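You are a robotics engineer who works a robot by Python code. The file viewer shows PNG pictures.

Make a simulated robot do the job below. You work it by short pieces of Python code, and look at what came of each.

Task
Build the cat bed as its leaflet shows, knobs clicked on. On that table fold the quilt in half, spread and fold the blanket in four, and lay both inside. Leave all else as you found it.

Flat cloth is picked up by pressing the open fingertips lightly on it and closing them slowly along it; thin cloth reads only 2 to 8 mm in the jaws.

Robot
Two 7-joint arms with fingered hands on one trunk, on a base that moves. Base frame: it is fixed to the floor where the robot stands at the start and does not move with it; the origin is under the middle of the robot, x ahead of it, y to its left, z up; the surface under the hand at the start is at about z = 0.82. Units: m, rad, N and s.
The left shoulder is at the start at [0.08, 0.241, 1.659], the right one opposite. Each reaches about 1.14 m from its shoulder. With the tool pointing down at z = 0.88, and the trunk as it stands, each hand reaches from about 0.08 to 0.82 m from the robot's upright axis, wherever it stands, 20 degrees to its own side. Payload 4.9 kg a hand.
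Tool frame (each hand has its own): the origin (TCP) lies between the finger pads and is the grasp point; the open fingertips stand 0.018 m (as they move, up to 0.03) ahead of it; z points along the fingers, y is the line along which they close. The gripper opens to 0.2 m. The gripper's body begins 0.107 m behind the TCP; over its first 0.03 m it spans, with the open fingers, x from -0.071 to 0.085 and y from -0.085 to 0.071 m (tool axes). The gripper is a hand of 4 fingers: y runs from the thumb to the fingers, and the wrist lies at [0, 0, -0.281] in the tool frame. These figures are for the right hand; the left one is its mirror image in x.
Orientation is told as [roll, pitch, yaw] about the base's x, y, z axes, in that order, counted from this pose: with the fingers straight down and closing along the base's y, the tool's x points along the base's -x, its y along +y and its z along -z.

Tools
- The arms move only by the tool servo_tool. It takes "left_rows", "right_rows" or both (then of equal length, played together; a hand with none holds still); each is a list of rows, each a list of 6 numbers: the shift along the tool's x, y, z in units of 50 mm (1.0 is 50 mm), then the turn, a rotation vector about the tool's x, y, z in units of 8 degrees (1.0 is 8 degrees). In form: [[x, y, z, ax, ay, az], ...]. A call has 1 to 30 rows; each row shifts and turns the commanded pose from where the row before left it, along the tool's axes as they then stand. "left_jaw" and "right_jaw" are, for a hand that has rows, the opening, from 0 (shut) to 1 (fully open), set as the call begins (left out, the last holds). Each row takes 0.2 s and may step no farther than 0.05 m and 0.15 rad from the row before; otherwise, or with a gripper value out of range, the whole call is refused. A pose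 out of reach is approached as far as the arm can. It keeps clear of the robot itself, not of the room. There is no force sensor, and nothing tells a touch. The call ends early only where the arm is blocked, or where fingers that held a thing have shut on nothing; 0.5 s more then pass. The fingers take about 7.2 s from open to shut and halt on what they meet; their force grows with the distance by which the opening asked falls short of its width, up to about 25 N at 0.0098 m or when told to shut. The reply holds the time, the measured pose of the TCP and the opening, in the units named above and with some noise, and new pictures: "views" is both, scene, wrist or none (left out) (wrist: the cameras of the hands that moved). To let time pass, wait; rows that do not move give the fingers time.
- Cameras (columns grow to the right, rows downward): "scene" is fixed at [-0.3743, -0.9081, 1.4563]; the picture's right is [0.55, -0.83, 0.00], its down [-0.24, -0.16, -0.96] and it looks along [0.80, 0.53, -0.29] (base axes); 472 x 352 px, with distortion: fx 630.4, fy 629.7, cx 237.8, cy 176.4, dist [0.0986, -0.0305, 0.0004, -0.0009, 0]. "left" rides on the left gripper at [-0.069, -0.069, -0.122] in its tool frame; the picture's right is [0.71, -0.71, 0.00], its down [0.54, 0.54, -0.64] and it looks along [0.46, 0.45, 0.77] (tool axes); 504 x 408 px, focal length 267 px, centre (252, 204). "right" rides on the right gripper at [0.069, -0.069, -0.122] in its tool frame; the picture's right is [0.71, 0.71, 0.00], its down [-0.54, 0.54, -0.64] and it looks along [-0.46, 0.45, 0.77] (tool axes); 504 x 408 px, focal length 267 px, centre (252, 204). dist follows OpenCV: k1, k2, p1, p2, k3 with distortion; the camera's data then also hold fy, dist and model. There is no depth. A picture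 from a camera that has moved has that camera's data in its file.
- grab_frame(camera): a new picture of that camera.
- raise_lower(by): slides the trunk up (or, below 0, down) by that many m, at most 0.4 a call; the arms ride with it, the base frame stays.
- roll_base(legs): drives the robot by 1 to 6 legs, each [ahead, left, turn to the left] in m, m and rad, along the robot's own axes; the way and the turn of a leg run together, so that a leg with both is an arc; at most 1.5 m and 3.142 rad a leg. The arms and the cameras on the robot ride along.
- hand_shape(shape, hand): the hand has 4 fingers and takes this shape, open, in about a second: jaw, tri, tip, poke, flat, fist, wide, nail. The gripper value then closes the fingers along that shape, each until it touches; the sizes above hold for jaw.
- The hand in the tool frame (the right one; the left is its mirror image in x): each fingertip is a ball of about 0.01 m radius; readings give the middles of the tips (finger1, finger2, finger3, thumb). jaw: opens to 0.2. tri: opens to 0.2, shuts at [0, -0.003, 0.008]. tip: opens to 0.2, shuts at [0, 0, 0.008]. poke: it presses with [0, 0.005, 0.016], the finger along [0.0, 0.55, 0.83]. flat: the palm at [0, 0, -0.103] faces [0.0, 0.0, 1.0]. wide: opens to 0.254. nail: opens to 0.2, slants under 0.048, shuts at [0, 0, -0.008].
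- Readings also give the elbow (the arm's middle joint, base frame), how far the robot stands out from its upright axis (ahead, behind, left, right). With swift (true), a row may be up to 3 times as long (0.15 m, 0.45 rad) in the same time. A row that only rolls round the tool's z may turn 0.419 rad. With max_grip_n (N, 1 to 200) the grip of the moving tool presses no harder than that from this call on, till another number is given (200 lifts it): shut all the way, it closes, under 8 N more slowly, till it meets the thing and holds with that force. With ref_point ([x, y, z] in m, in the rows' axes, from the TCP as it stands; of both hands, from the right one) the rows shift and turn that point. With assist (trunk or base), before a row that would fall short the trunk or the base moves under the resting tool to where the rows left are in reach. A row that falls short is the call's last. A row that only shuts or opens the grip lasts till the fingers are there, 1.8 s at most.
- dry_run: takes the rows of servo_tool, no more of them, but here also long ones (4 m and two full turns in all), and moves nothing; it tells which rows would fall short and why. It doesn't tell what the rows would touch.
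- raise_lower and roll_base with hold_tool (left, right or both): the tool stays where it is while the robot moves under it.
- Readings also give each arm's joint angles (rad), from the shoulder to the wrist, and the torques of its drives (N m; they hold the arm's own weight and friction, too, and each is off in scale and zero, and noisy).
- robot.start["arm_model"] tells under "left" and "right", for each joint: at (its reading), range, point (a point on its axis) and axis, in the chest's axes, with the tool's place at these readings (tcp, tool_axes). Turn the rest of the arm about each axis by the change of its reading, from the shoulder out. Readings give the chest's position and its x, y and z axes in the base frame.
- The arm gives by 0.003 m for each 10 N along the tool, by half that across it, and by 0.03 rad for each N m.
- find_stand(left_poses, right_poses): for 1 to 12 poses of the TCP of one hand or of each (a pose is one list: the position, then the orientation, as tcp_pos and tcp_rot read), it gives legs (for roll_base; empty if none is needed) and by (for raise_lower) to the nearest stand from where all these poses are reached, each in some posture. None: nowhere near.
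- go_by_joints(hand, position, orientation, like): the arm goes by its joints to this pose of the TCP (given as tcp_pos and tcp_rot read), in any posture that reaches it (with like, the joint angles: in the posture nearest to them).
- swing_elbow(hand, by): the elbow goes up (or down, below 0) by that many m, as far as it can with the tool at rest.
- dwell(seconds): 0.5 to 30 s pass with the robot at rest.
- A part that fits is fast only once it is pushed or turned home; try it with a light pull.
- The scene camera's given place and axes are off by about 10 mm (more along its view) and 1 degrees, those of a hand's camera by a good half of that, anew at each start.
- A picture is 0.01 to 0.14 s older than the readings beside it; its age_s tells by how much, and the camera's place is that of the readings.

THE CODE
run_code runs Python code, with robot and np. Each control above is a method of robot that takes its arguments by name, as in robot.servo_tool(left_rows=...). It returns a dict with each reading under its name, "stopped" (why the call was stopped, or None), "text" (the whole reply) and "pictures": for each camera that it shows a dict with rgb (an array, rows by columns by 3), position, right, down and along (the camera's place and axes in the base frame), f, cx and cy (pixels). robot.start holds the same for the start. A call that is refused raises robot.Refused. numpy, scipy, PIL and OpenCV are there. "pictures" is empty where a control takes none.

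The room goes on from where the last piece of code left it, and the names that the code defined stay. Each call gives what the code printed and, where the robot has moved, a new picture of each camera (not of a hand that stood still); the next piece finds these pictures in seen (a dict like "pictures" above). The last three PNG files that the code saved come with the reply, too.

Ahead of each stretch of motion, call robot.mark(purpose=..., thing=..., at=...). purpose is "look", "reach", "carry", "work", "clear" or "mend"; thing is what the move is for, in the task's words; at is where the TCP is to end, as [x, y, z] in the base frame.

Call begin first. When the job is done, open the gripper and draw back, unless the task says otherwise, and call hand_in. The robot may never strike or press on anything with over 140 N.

Request:
begin()

```text
The code runs in /workdir/runs/start0.
t: 0.0
left_tcp_pos: [0.6617, 0.3272, 1.1121]
left_tcp_rot: [0.0, -0.004, 0.0]
left_gripper_width: 0.2001
left_shape: jaw
left_fingertips: [[-0.1101, -0.0002, 0.0076], [0.0003, 0.1101, 0.0079], [0.1099, 0.0003, 0.0076], [0.0003, -0.1108, 0.0078]]
left_joint angles: [-0.698, 0.836, 1.447, 1.62, -0.829, -1.703, 0.745]
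left_joint torques: [-1.16, 33.17, -7.89, 11.85, 0.31, 0.34, -0.05]
left_elbow: [0.363, 0.057, 1.363]
right_tcp_pos: [0.6849, -0.232, 1.112]
right_tcp_rot: [0.002, -0.002, 0.002]
right_gripper_width: 0.2001
right_shape: jaw
right_fingertips: [[0.1085, 0.0001, 0.0073], [0.0004, 0.1091, 0.0078], [-0.1089, -0.0002, 0.0077], [0.0004, -0.1096, 0.0078]]
right_joint angles: [0.792, 0.855, -1.419, 1.576, 0.843, -1.695, -0.892]
right_joint torques: [-1.25, 27.66, 12.13, 8.95, 0.19, -0.25, -0.12]
right_elbow: [0.349, -0.4561, 1.37]
trunk travel left (down, up): [-0.677, 0.163]
robot x, y, heading: [-0.0003, 0.0006, 0.002]
stands out: [0.8, 0.3, 0.45, 0.56]
chest position: [-0.0057, -0.0153, 1.66]
chest axes: [[1.0, -0.0002, 0.0034], [0.0001, 1.0, 0.0092], [-0.0034, -0.0092, 1.0]]
at 0 s; pictures: scene, right, left
```

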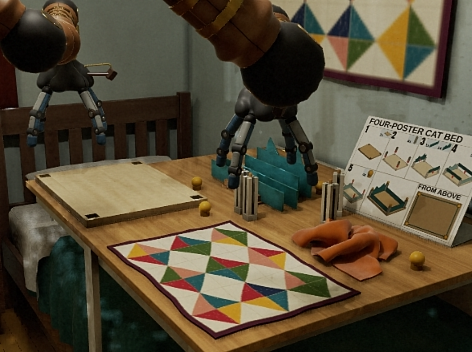

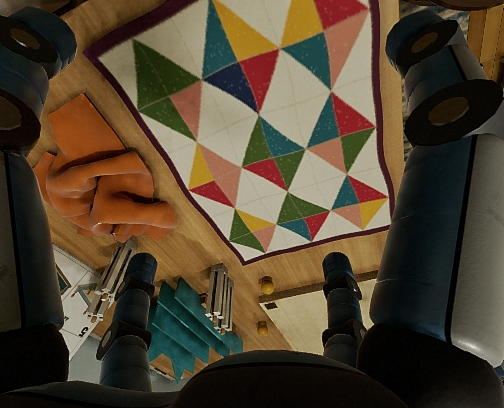

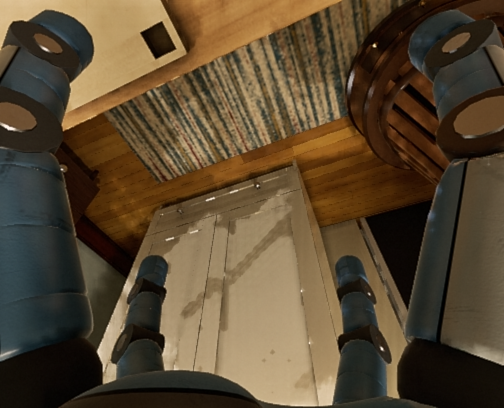

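```python
from PIL import Image
import cv2, os
print(os.getcwd())
print(robot.start.keys())
for k,v in robot.start['pictures'].items():
    print(k,{a:(b if a!='rgb' else b.shape) for a,b in v.items()})
print(robot.start['arm_model'])
def save(img,name,s=3,crop=None):
    im=Image.fromarray(np.asarray(img).astype(np.uint8))
    if crop: im=im.crop(crop)
    im=im.resize((int(im.width*s),int(im.height*s)),Image.LANCZOS)
    im.save(name)
P=robot.start['pictures']
save(P['scene']['rgb'],'a.png',3)
save(P['scene']['rgb'],'b.png',7,(330,105,472,255))
save(P['right']['rgb'],'c.png',2.5)
```

```text
/workdir/runs/start0
dict_keys(['stopped', 'text', 't', 'left_tcp_pos', 'left_tcp_rot', 'left_gripper_width', 'left_shape', 'left_fingertips', 'left_joint angles', 'left_joint torques', 'left_elbow', 'right_tcp_pos', 'right_tcp_rot', 'right_gripper_width', 'right_shape', 'right_fingertips', 'right_joint angles', 'right_joint torques', 'right_elbow', 'trunk travel left (down, up)', 'robot x, y, heading', 'stands out', 'chest position', 'chest axes', 'pictures', 'arm_model'])
scene {'position': array([-0.3743, -0.9081,  1.4563]), 'right': array([ 0.5539, -0.8326,  0.    ]), 'down': array([-0.244 , -0.1623, -0.9561]), 'along': array([ 0.796 ,  0.5296, -0.293 ]), 'f': 630.4, 'cx': 237.8, 'cy': 176.4, 'fy': 629.7, 'dist': array([ 0.0986, -0.0305,  0.0004, -0.0009,  0.    ]), 'model': 'radial', 'age_s': 0.038, 'rgb': (352, 472, 3)}
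right {'position': array([ 0.6166, -0.3019,  1.2339]), 'right': array([-0.7078,  0.7064, -0.0008]), 'down': array([0.5394, 0.5412, 0.6451]), 'along': array([ 0.4562,  0.4561, -0.7641]), 'f': 266.6, 'cx': 252.0, 'cy': 204.0, 'age_s': 0.025, 'rgb': (408, 504, 3)}
left {'position': array([0.73  , 0.2583, 1.2341]), 'right': array([-0.7065, -0.7077, -0.0022]), 'down': array([-0.5443,  0.5413,  0.641 ]), 'along': array([-0.4524,  0.454 , -0.7676]), 'f': 266.6, 'cx': 252.0, 'cy': 204.0, 'age_s': 0.021, 'rgb': (408, 504, 3)}
{'left': {'at': [-0.69726, 0.83549, 1.44723, 1.61932, -0.82938, -1.70274, 0.74578], 'range': [[-1.8675, 1.8675], [-1.15192, 2.16421], [-2.56563, 2.56563], [0.03491, 2.56563], [-2.86234, 2.86234], [-2.00713, 2.00713], [-3.00197, 3.00197]], 'point': [[0.086, 0.2572, 0.1066], [0.0856, 0.2562, -0.0037], [0.1616, 0.1915, -0.0934], [0.3679, 0.0698, -0.2992], [0.4816, 0.1478, -0.3115], [0.6704, 0.353, -0.2792], [0.6701, 0.3517, -0.3492]], 'axis': [[0.0034, 0.0092, 1.0], [-0.6421, -0.7666, 0.0092], [-0.5662, 0.4824, 0.6684], [0.4337, -0.5152, 0.7392], [-0.6726, -0.731, -0.1149], [0.7351, -0.6779, 0.0099], [0.0041, 0.019, 0.9998]], 'slides': [False, False, False, False, False, False, False], 'tcp': [0.6692, 0.3477, -0.5599], 'tool_axes': [[-1.0, -0.0007, 0.0041], [-0.0008, 0.9998, -0.019], [-0.0041, -0.019, -0.9998]]}, 'right': {'at': [0.79308, 0.85434, -1.41895, 1.57586, 0.84369, -1.69471, -0.89117], 'range': [[-1.8675, 1.8675], [-1.15192, 2.16421], [-2.56563, 2.56563], [0.03491, 2.56563], [-2.86234, 2.86234], [-2.00713, 2.00713], [-3.00197, 3.00197]], 'point': [[0.086, -0.2247, 0.1111], [0.0857, -0.2257, 0.0007], [0.1564, -0.2986, -0.0869], [0.3534, -0.4428, -0.2871], [0.4773, -0.3824, -0.2997], [0.6939, -0.2066, -0.2691], [0.6936, -0.2078, -0.3391]], 'axis': [[-0.0034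, -0.0092, -1.0], [-0.7125, -0.7017, 0.0089], [0.527, -0.5434, -0.6535], [0.3502, -0.5618, 0.7495], [0.7717, 0.6266, 0.1091], [0.6294, -0.777, 0.0104], [-0.0049, -0.0173, -0.9998]], 'slides': [False, False, False, False, False, False, False], 'tcp': [0.6925, -0.2114, -0.5498], 'tool_axes': [[-1.0, -0.0011, 0.0049], [-0.0012, 0.9998, -0.0173], [-0.0049, -0.0173, -0.9998]]}}
at 0 s; pictures: a.png, b.png, c.png
```

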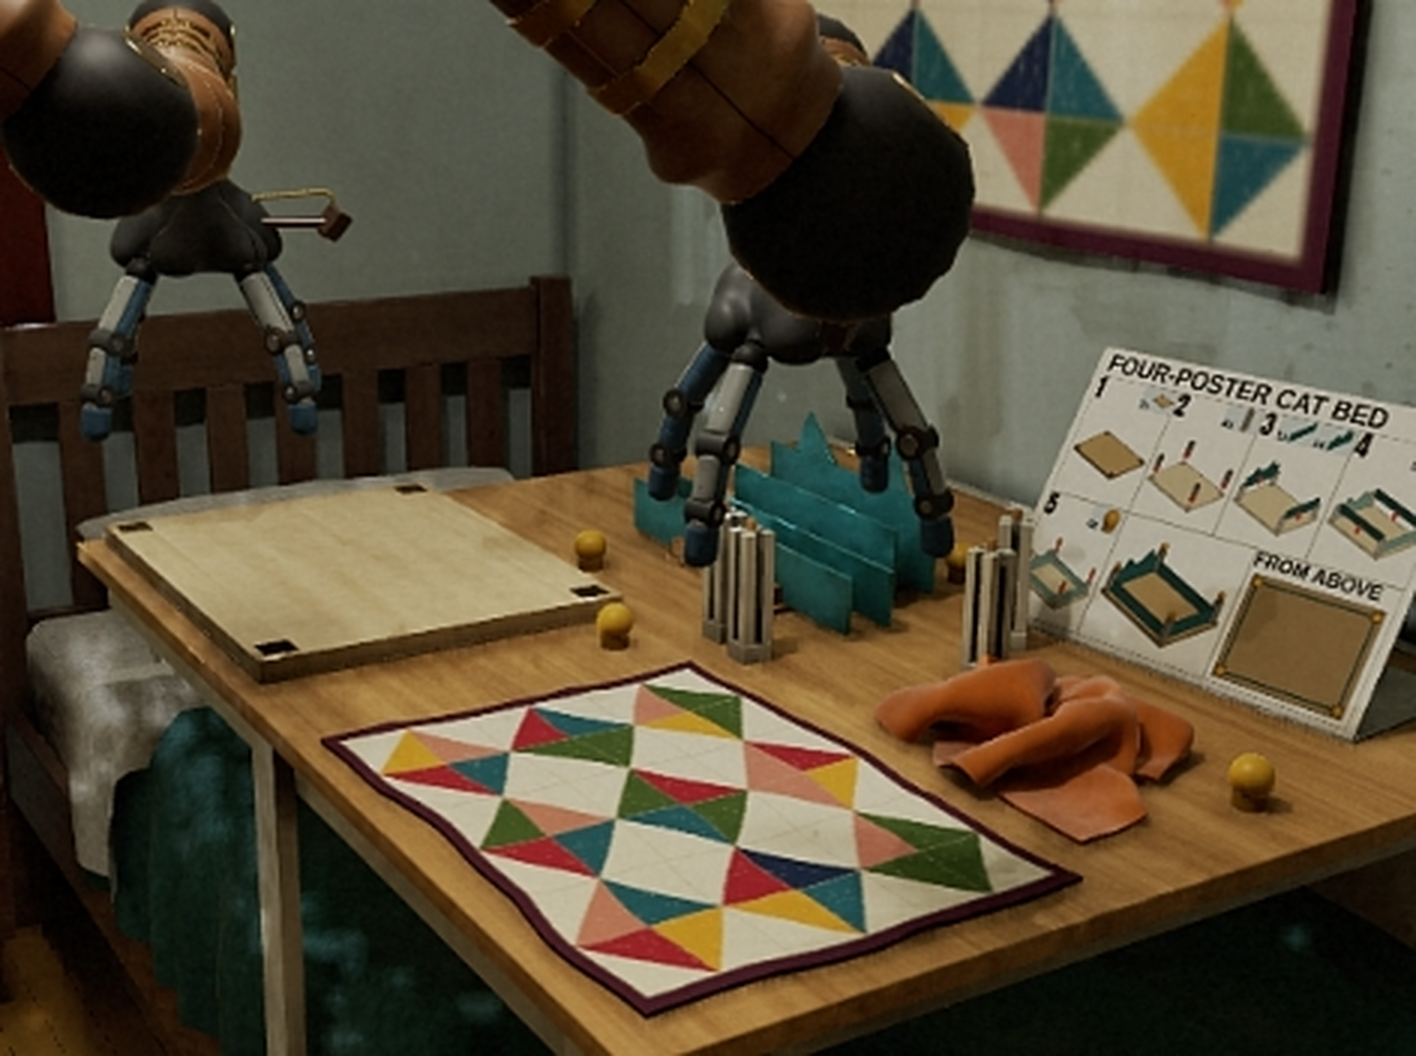

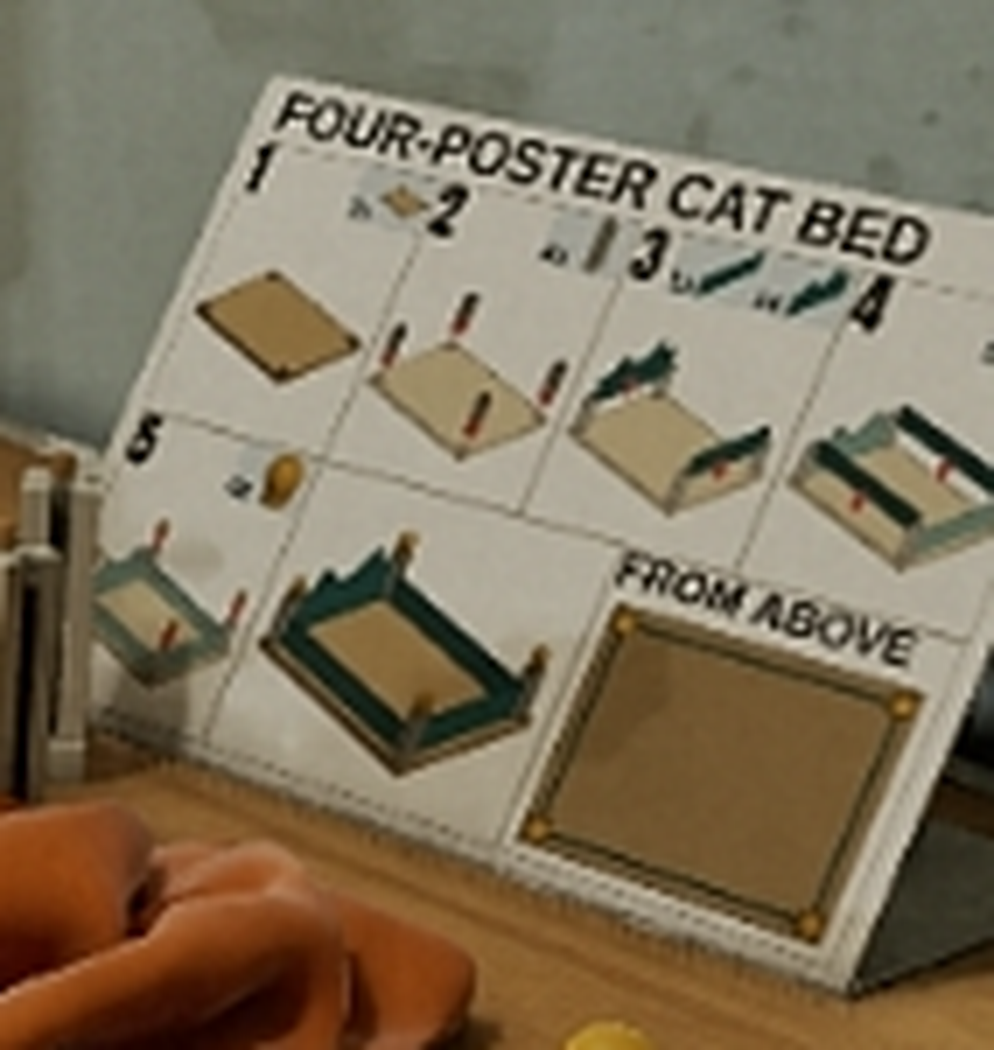

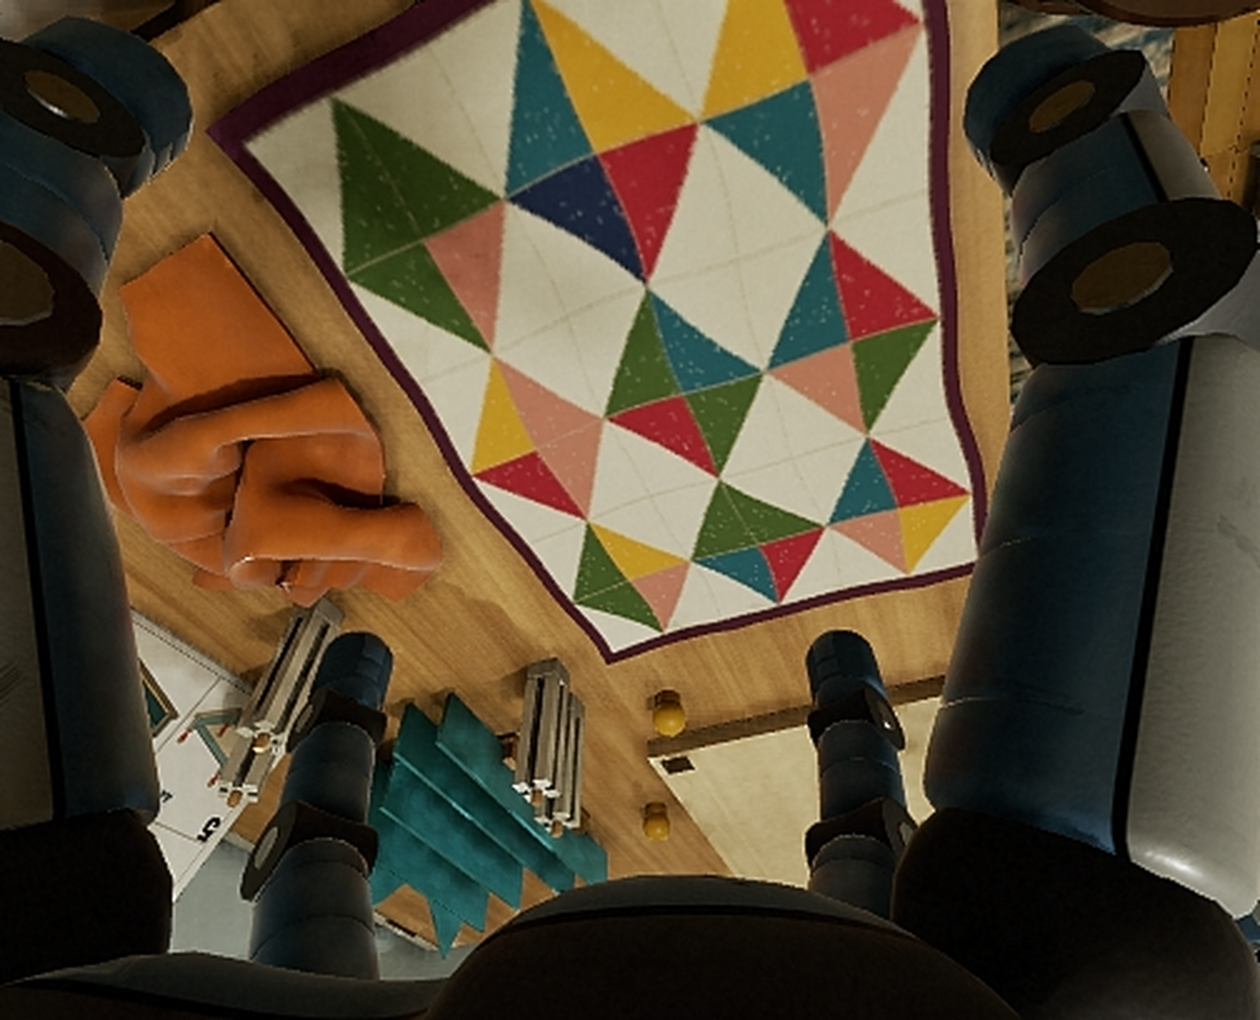

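```python
from scipy.spatial.transform import Rotation as Rot
def ray(c,u,v):
    x=(u-c['cx'])/c['f']; y=(v-c['cy'])/c.get('fy',c['f'])
    if 'dist' in c and c['dist'] is not None:
        K=np.array([[c['f'],0,c['cx']],[0,c.get('fy',c['f']),c['cy']],[0,0,1.]])
        x,y=cv2.undistortPoints(np.array([[[u,v]]],float),K,np.array(c['dist'],float))[0,0]
    d=x*np.array(c['right'])+y*np.array(c['down'])+np.array(c['along'])
    return np.array(c['position'],float),d/np.linalg.norm(d)
def onz(c,u,v,z):
    o,d=ray(c,u,v); return o+d*(z-o[2])/d[2]
def proj(c,p):
    p=np.asarray(p,float); q=p-np.array(c['position'])
    X=q@np.array(c['right']);Y=q@np.array(c['down']);Z=q@np.array(c['along'])
    Z=np.where(Z<1e-3,np.nan,Z)
    x=X/Z;y=Y/Z
    if 'dist' in c and c['dist'] is not None:
        k1,k2,p1,p2,k3=c['dist']; r2=x*x+y*y; rad=1+k1*r2+k2*r2*r2+k3*r2**3
        x,y=x*rad+2*p1*x*y+p2*(r2+2*x*x), y*rad+p1*(r2+2*y*y)+2*p2*x*y
    return np.stack([c['f']*x+c['cx'],c.get('fy',c['f'])*y+c['cy']],-1)
def tri(obs):
    A=np.zeros((3,3));b=np.zeros(3);R=[]
    for c,u,v in obs:
        o,d=ray(c,u,v);M=np.eye(3)-np.outer(d,d);A+=M;b+=M@o;R.append((M,o))
    p=np.linalg.solve(A,b)
    return p,[round(float(np.linalg.norm(M@(p-o))),4) for M,o in R]
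def ortho(c,z,x0,x1,y0,y1,res=0.001,name=None,grid=0.05):
    # picture: up = +x, left = +y
    xs=np.arange(x1,x0,-res); ys=np.arange(y1,y0,-res)
    X,Y=np.meshgrid(xs,ys,indexing='ij')
    uv=proj(c,np.stack([X,Y,np.full_like(X,z)],-1)); uv=np.nan_to_num(uv,nan=-100).astype(np.float32)
    im=cv2.remap(np.asarray(c['rgb']).astype(np.uint8),uv[...,0],uv[...,1],cv2.INTER_CUBIC)
    im=np.ascontiguousarray(im)
    if grid:
        ov=im.copy()
        for x in np.arange(np.ceil(x0/grid)*grid,x1,grid):
            r=int(round((x1-x)/res)); cv2.line(ov,(0,r),(im.shape[1],r),(0,255,255),1); cv2.putText(im,'%.2f'%x,(2,r-2),0,0.4,(255,255,255),1);cv2.putText(ov,'%.2f'%x,(2,r-2),0,0.4,(255,255,255),1)
        for y in np.arange(np.ceil(y0/grid)*grid,y1,grid):
            r=int(round((y1-y)/res)); cv2.line(ov,(r,0),(r,im.shape[0]),(0,255,255),1); cv2.putText(im,'%.2f'%y,(r+2,12),0,0.4,(255,255,255),1);cv2.putText(ov,'%.2f'%y,(r+2,12),0,0.4,(255,255,255),1)
        im=cv2.addWeighted(im,0.7,ov,0.3,0)
    if name: Image.fromarray(im).save(name)
    return im
def grab(cam,n=4):
    cs=[robot.grab_frame(camera=cam)['pictures'][cam] for i in range(n)]
    c=dict(cs[-1]); c['rgb']=np.mean([np.asarray(k['rgb'],float) for k in cs],0).round().astype(np.uint8)
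    for key in ['position','right','down','along']: c[key]=np.mean([k[key] for k in cs],0)
    return c
S0=grab('scene',8);R0=grab('right',6);L0=grab('left',6)
ortho(S0,0.82,0.3,1.45,-0.7,0.7,0.00125,'a.png',0.1)
ortho(R0,0.82,0.3,1.45,-0.7,0.7,0.00125,'b.png',0.1)
ortho(L0,0.82,0.3,1.45,-0.7,0.7,0.00125,'c.png',0.1)
```

```text
at 0 s; pictures: a.png, b.png, c.png
```

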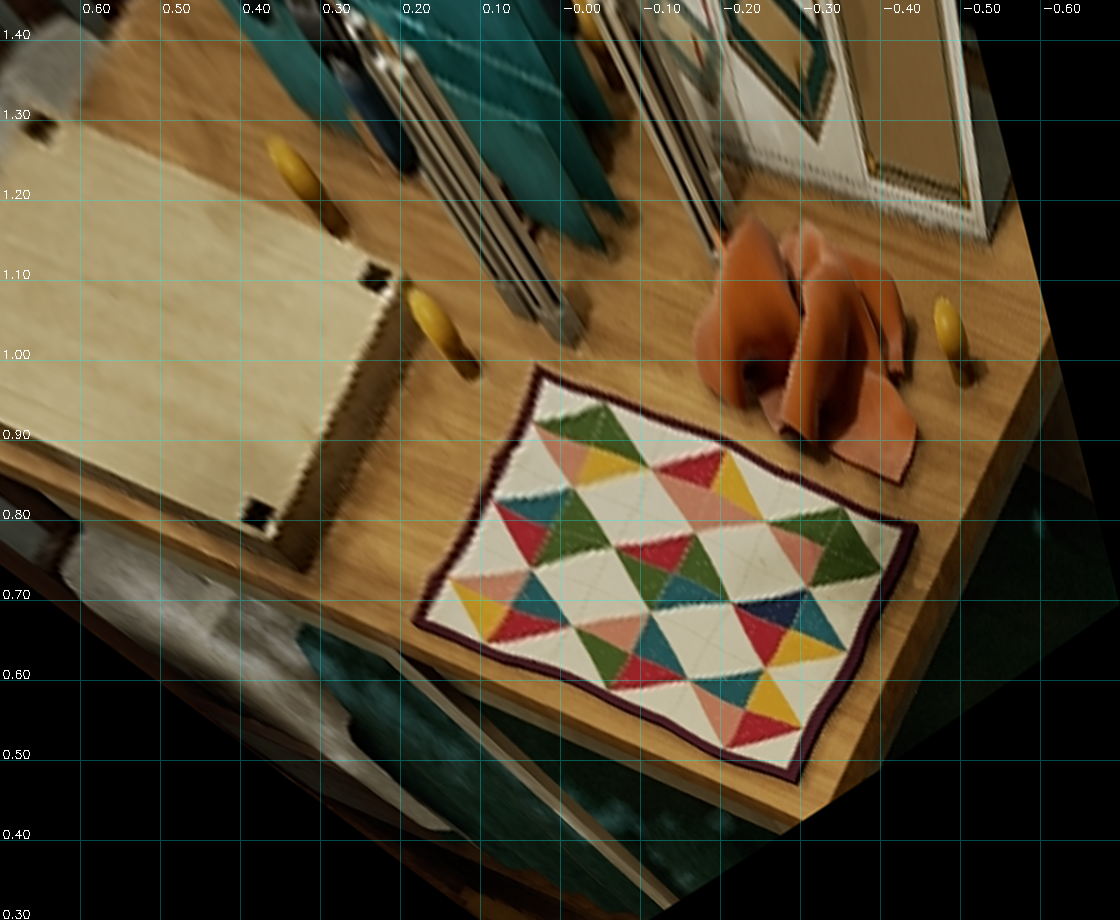

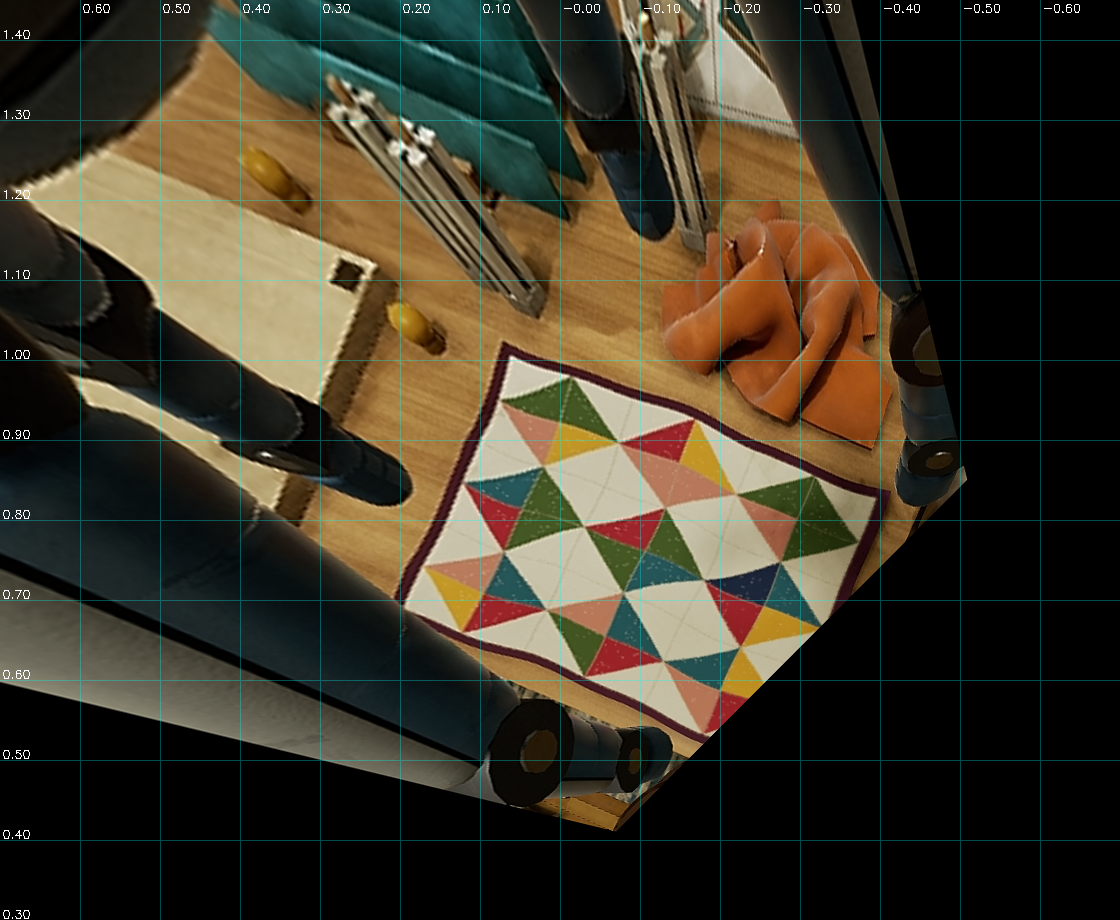

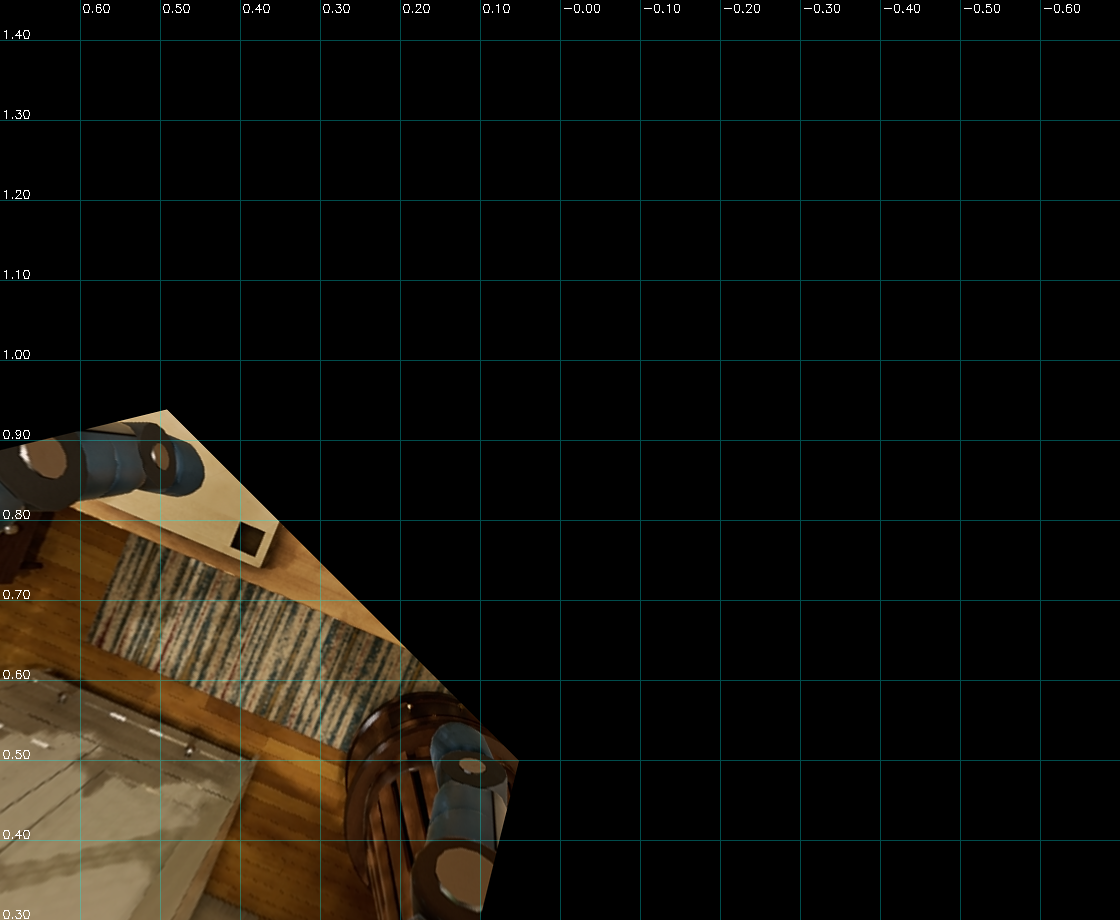

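```python
ortho(L0,0.0,-0.8,1.5,-0.6,2.0,0.0025,'a.png',0.2)
save(S0['rgb'],'b.png',7,(180,125,360,235))
save(R0['rgb'],'c.png',6,(70,230,290,400))
```

```text
at 0 s; pictures: a.png, b.png, c.png
```

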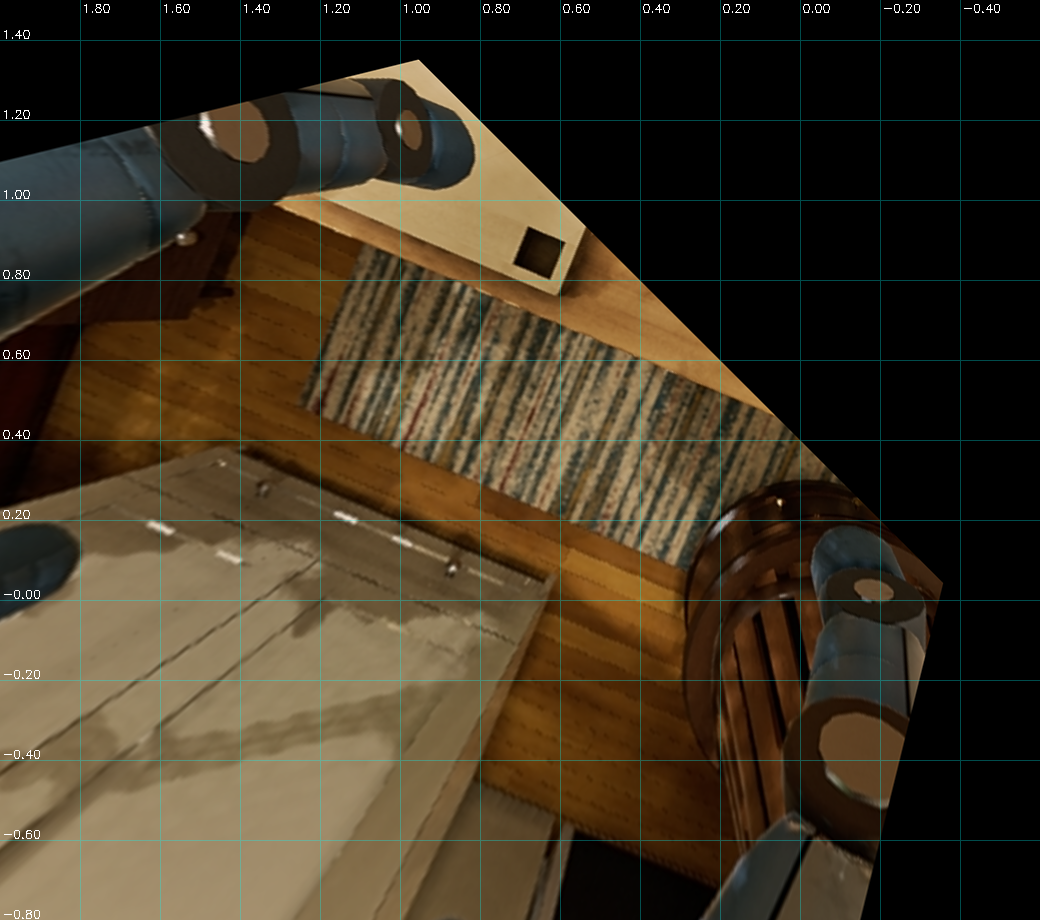

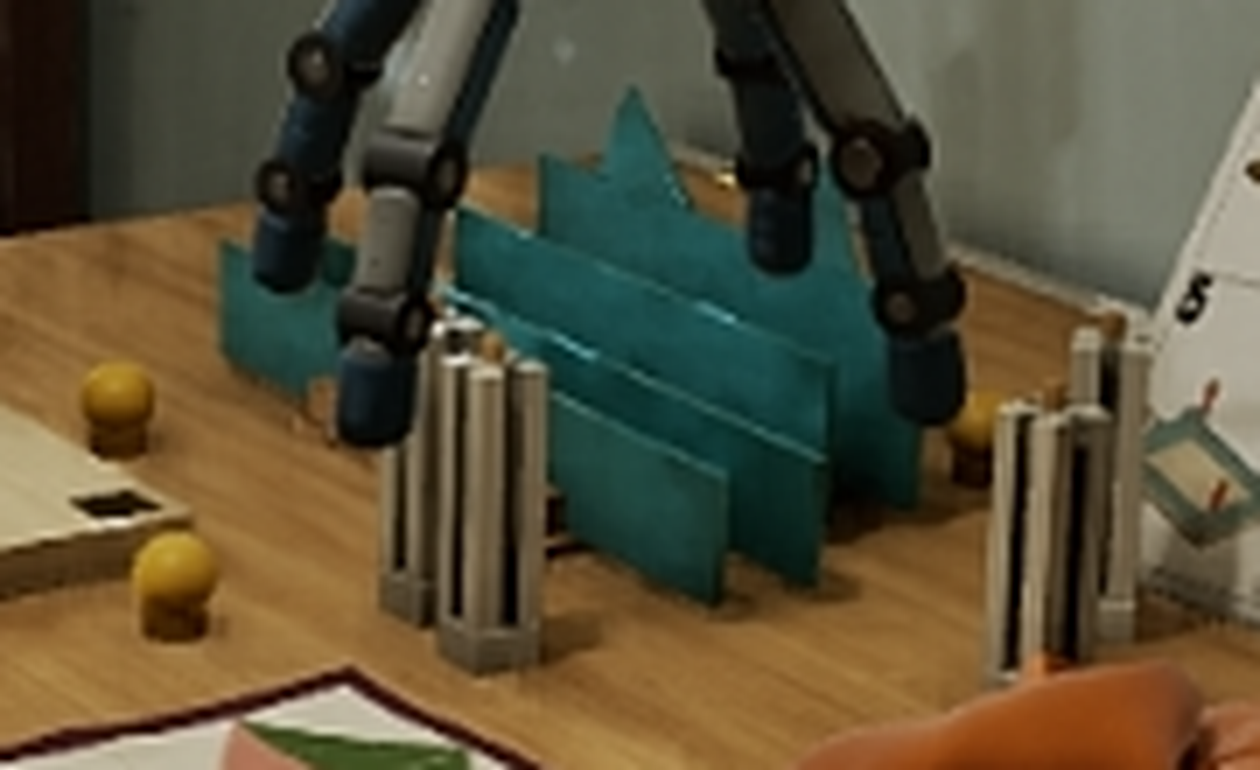

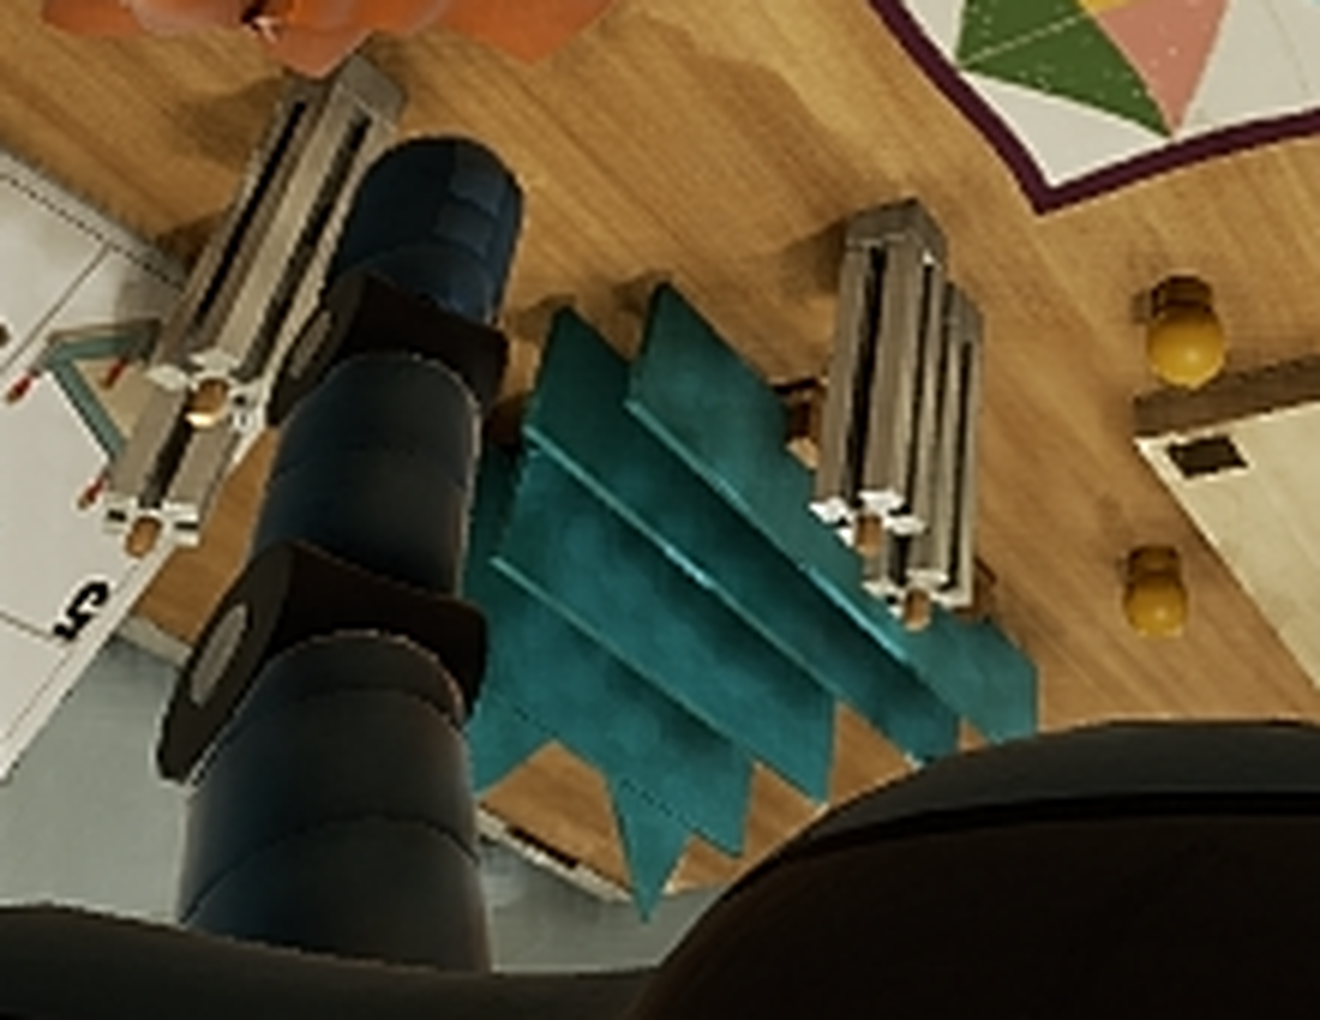

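```python
TA=np.radians(-23.3)
RT=Rot.from_euler('z',TA).as_matrix()
def T2B(p): return np.asarray(p,float)@RT.T
def B2T(p): return np.asarray(p,float)@RT
def camT(c):
    d=dict(c)
    for k in ['position','right','down','along']: d[k]=B2T(c[k])
    return d
RZ0=np.diag([-1.,1,-1])
def rpy2R(r): return Rot.from_euler('xyz',r).as_matrix()@RZ0
def R2rpy(R): return Rot.from_matrix(R@RZ0).as_euler('xyz')
AM=robot.start['arm_model']
def fk(h,q,full=False):
    m=AM[h]; R=np.eye(3);t=np.zeros(3);pts=[];axs=[]
    for i in range(7):
        a=np.array(m['axis'][i]);p=np.array(m['point'][i])
        pts.append(R@p+t);axs.append(R@a)
        Ri=Rot.from_rotvec(a/np.linalg.norm(a)*(q[i]-m['at'][i])).as_matrix()
        t=R@(p-Ri@p)+t;R=R@Ri
    tcp=R@np.array(m['tcp'])+t; Rt=R@np.array(m['tool_axes']).T
    return (tcp,Rt,np.array(pts),np.array(axs)) if full else (tcp,Rt)
st=robot.start
CA=np.array(st['chest axes']);CP=np.array(st['chest position'])
for h in ['left','right']:
    p,R,pts,axs=fk(h,st[h+'_joint angles'],True)
    print(h,CA.T@p+CP,CA@p+CP,st[h+'_tcp_pos'],R2rpy(CA.T@R))
    print((pts@CA+CP).round(3)); print(np.linalg.norm(np.diff(pts,axis=0),axis=1))
g=robot.grab_frame(camera='scene');print(g['text'])
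ortho(camT(S0),0.82,0.4,1.6,-0.2,1.4,0.00125,'a.png',0.1)
ortho(camT(R0),0.82,0.4,1.6,-0.2,1.4,0.00125,'b.png',0.1)
```

```text
left [0.66578055 0.33688584 1.10603891] [0.66187226 0.32679316 1.09509803] [0.6617, 0.3272, 1.1121] [-0.01015325 -0.0002631  -0.00063961]
[[0.08  0.241 1.769]
 [0.08  0.241 1.659]
 [0.156 0.177 1.569]
 [0.363 0.057 1.363]
 [0.477 0.135 1.352]
 [0.666 0.34  1.387]
 [0.666 0.339 1.317]]
[0.11030526 0.13419456 0.31579142 0.13843042 0.28070584 0.07001271]
right [ 0.6889198  -0.22152745  1.11090582] [ 0.6852465  -0.23143055  1.11008002] [0.6849, -0.232, 1.112] [-0.00926566  0.00078719  0.00295004]
[[ 0.08  -0.241  1.769]
 [ 0.08  -0.241  1.659]
 [ 0.151 -0.313  1.571]
 [ 0.349 -0.455  1.37 ]
 [ 0.473 -0.395  1.359]
 [ 0.689 -0.219  1.392]
 [ 0.689 -0.22   1.322]]
[0.11040494 0.13411435 0.31572564 0.1384129  0.28063777 0.07001093]
taken
at 0 s; pictures: a.png, b.png
```

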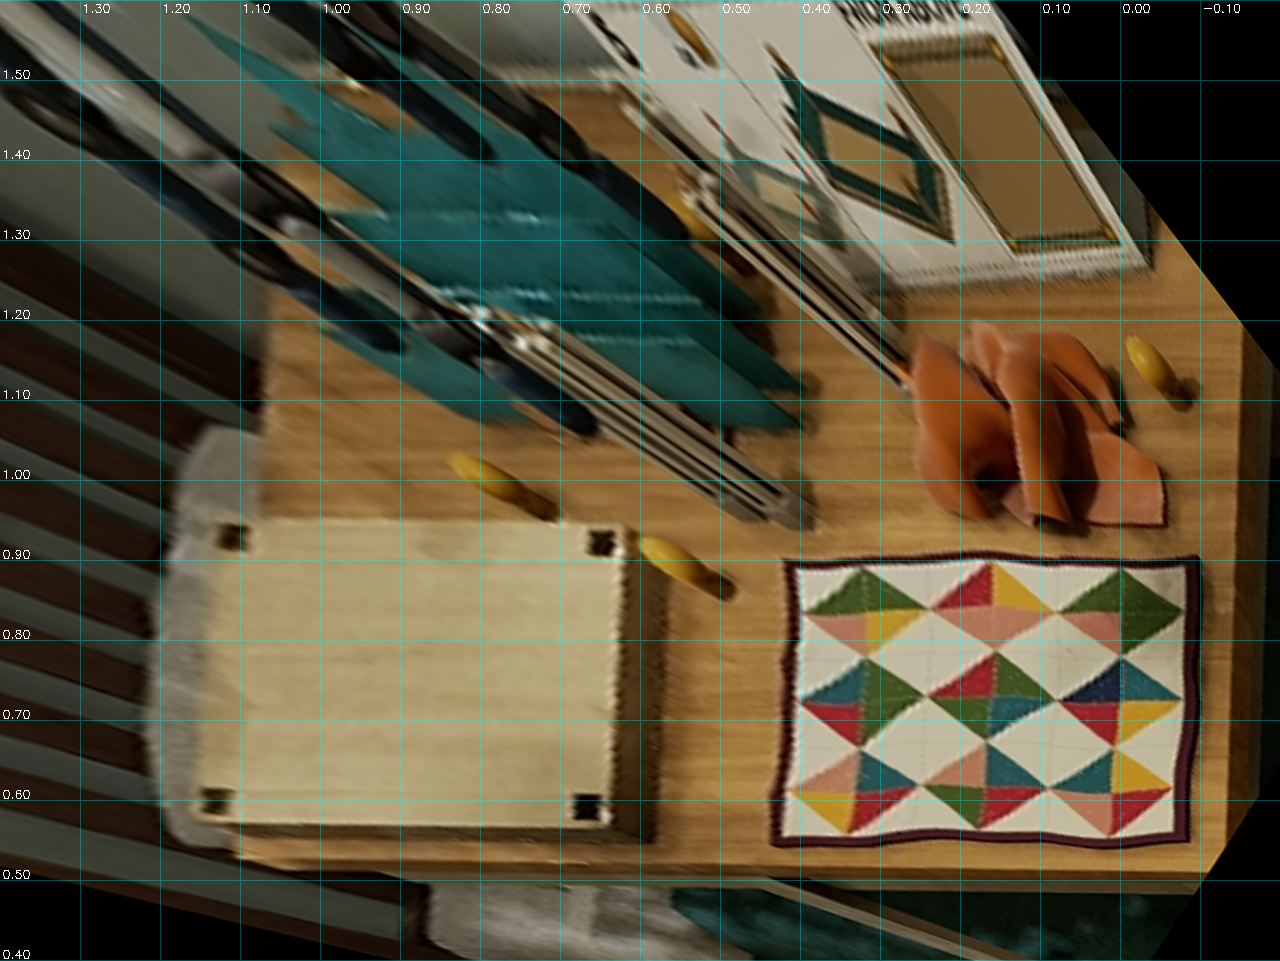

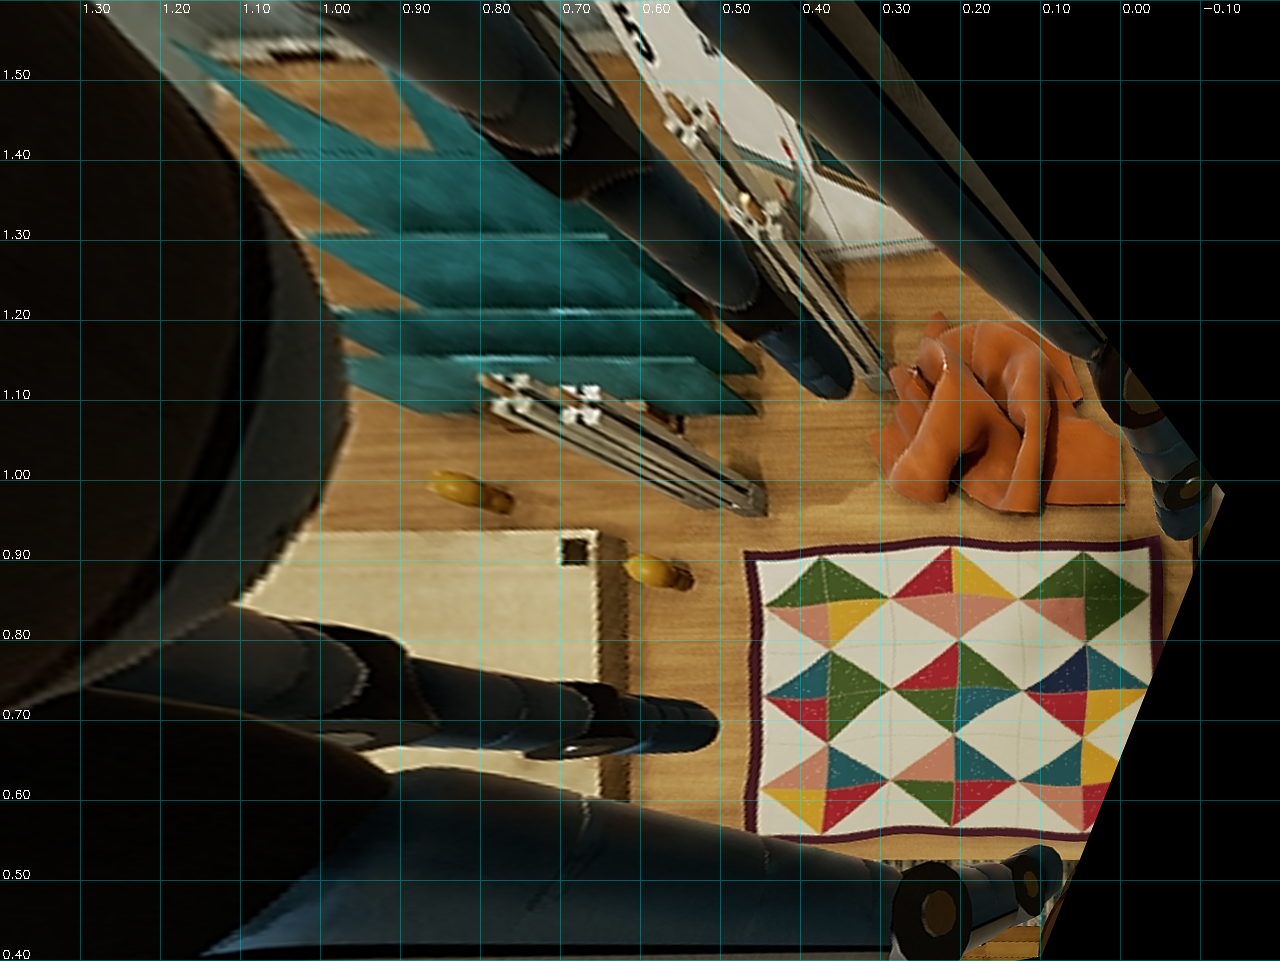

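```python
def poseT(x,y,z,yawT=0): 
    return list(T2B([x,y,z]))+[0,0,float((TA+np.radians(yawT)+np.pi)%(2*np.pi)-np.pi)]
sets={'posts':[poseT(.975,.465,.95),poseT(1.2,.34,.95),poseT(1.13,.31,.95),poseT(.58,.66,.95),poseT(.58,1.09,.95),poseT(.9,1.09,.95),poseT(.9,.66,1.0)],
'panels':[poseT(1.245,.67,.92,90),poseT(1.245,.67,1.1,90),poseT(1.08,.67,.87,90),poseT(.58,.875,.9,90),poseT(.74,.66,.92,0),poseT(.74,1.09,1.05,0)],
'far':[poseT(1.245,.67,.92,90)],
'k':[poseT(1.27,.5,.85),poseT(1.11,-.03,.85)]}
for k,v in sets.items():
    for h in ['right','left']:
        try:
            r=robot.find_stand(**{h+'_poses':v}); print(k,h,r['text'])
        except Exception as e: print(k,h,'ERR',e)
```

```text
posts right legs: None
by: None
posts left legs: None
by: None
panels right legs: None
by: None
panels left legs: [[0.375, 0.375, 0.0], [0.0, 0.0, -1.571]]
by: -0.4
far right legs: None
by: None
far left legs: None
by: None
k right legs: None
by: None
k left legs: None
by: None
at 0 s; pictures: scene
```

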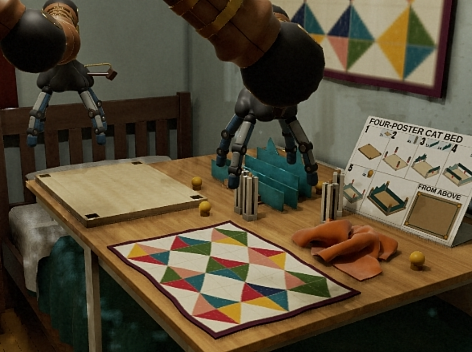

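```python
VIEWS=[]
LAST={}
def upd(r):
    for k,v in r.items():
        if k not in('pictures',): LAST[k]=v
    return r
def snap(h='right',n=4,tag=''):
    c=grab(h,n); c['tag']=tag; c['hand']=h
    if h!='scene':
        c['tips']=np.array(LAST.get(h+'_fingertips',st[h+'_fingertips']))
    VIEWS.append(c); return c
upd(st)
for c,h in((R0,'right'),(L0,'left'),(S0,'scene')):
    c['tag']='start';c['hand']=h;VIEWS.append(c)
R0['tips']=np.array(st['right_fingertips']);L0['tips']=np.array(st['left_fingertips'])
def baseT():
    x,y,h=LAST['robot x, y, heading']; p=B2T([x,y,0]); return p[0],p[1],np.degrees(h-TA)
robot.mark(purpose='reach',thing='posts of the cat bed',at=list(T2B([0.672,1.005,1.112])))
r=upd(robot.roll_base(legs=[[0.242,0.073,0.4075]]))
print(r['text']);print(baseT(),B2T(r['right_tcp_pos']))
R1=snap('right',4,'mid');S1=snap('scene',6,'mid')
save(R1['rgb'],'a.png',2.5);save(S1['rgb'],'b.png',3)
ortho(camT(R1),0.82,0.4,1.6,-0.2,1.4,0.00125,'c.png',0.1)
```

```text
t: 3.0
left_tcp_pos: [0.6992, 0.6867, 1.1092]
left_tcp_rot: [-0.002, 0.0, 0.41]
left_gripper_width: 0.2001
left_shape: jaw
left_fingertips: [[-0.1101, -0.0002, 0.0076], [0.0003, 0.1101, 0.0079], [0.1099, 0.0003, 0.0076], [0.0003, -0.1108, 0.0078]]
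left_joint angles: [-0.733, 0.829, 1.456, 1.648, -0.827, -1.705, 0.756]
left_joint torques: [-2.23, 32.44, -7.23, 11.45, 0.3, 0.18, -0.09]
left_elbow: [0.526, 0.305, 1.36]
right_tcp_pos: [0.943, 0.1831, 1.1103]
right_tcp_rot: [0.0, 0.0, 0.41]
right_gripper_width: 0.2001
right_shape: jaw
right_fingertips: [[0.1085, 0.0001, 0.0073], [0.0004, 0.1091, 0.0078], [-0.1089, -0.0002, 0.0077], [0.0004, -0.1096, 0.0078]]
right_joint angles: [0.827, 0.845, -1.428, 1.593, 0.84, -1.689, -0.906]
right_joint torques: [-0.28, 26.86, 12.18, 9.8, 0.05, -0.38, 0.06]
right_elbow: [0.715, -0.17, 1.366]
trunk travel left (down, up): [-0.677, 0.163]
robot x, y, heading: [0.2165, 0.1166, 0.409]
stands out: [0.81, 0.3, 0.45, 0.55]
chest position: [0.2255, 0.1239, 1.6635]
chest axes: [[0.9173, 0.3981, -0.0045], [-0.3981, 0.9173, -0.0012], [0.0037, 0.0028, 1.0]]
(np.float64(0.15272303596193665), np.float64(0.19272644936948585), np.float64(46.73397382085067)) [0.79367056 0.54116694 1.1103    ]
at 3 s; pictures: scene, right, left, a.png, b.png, c.png
```

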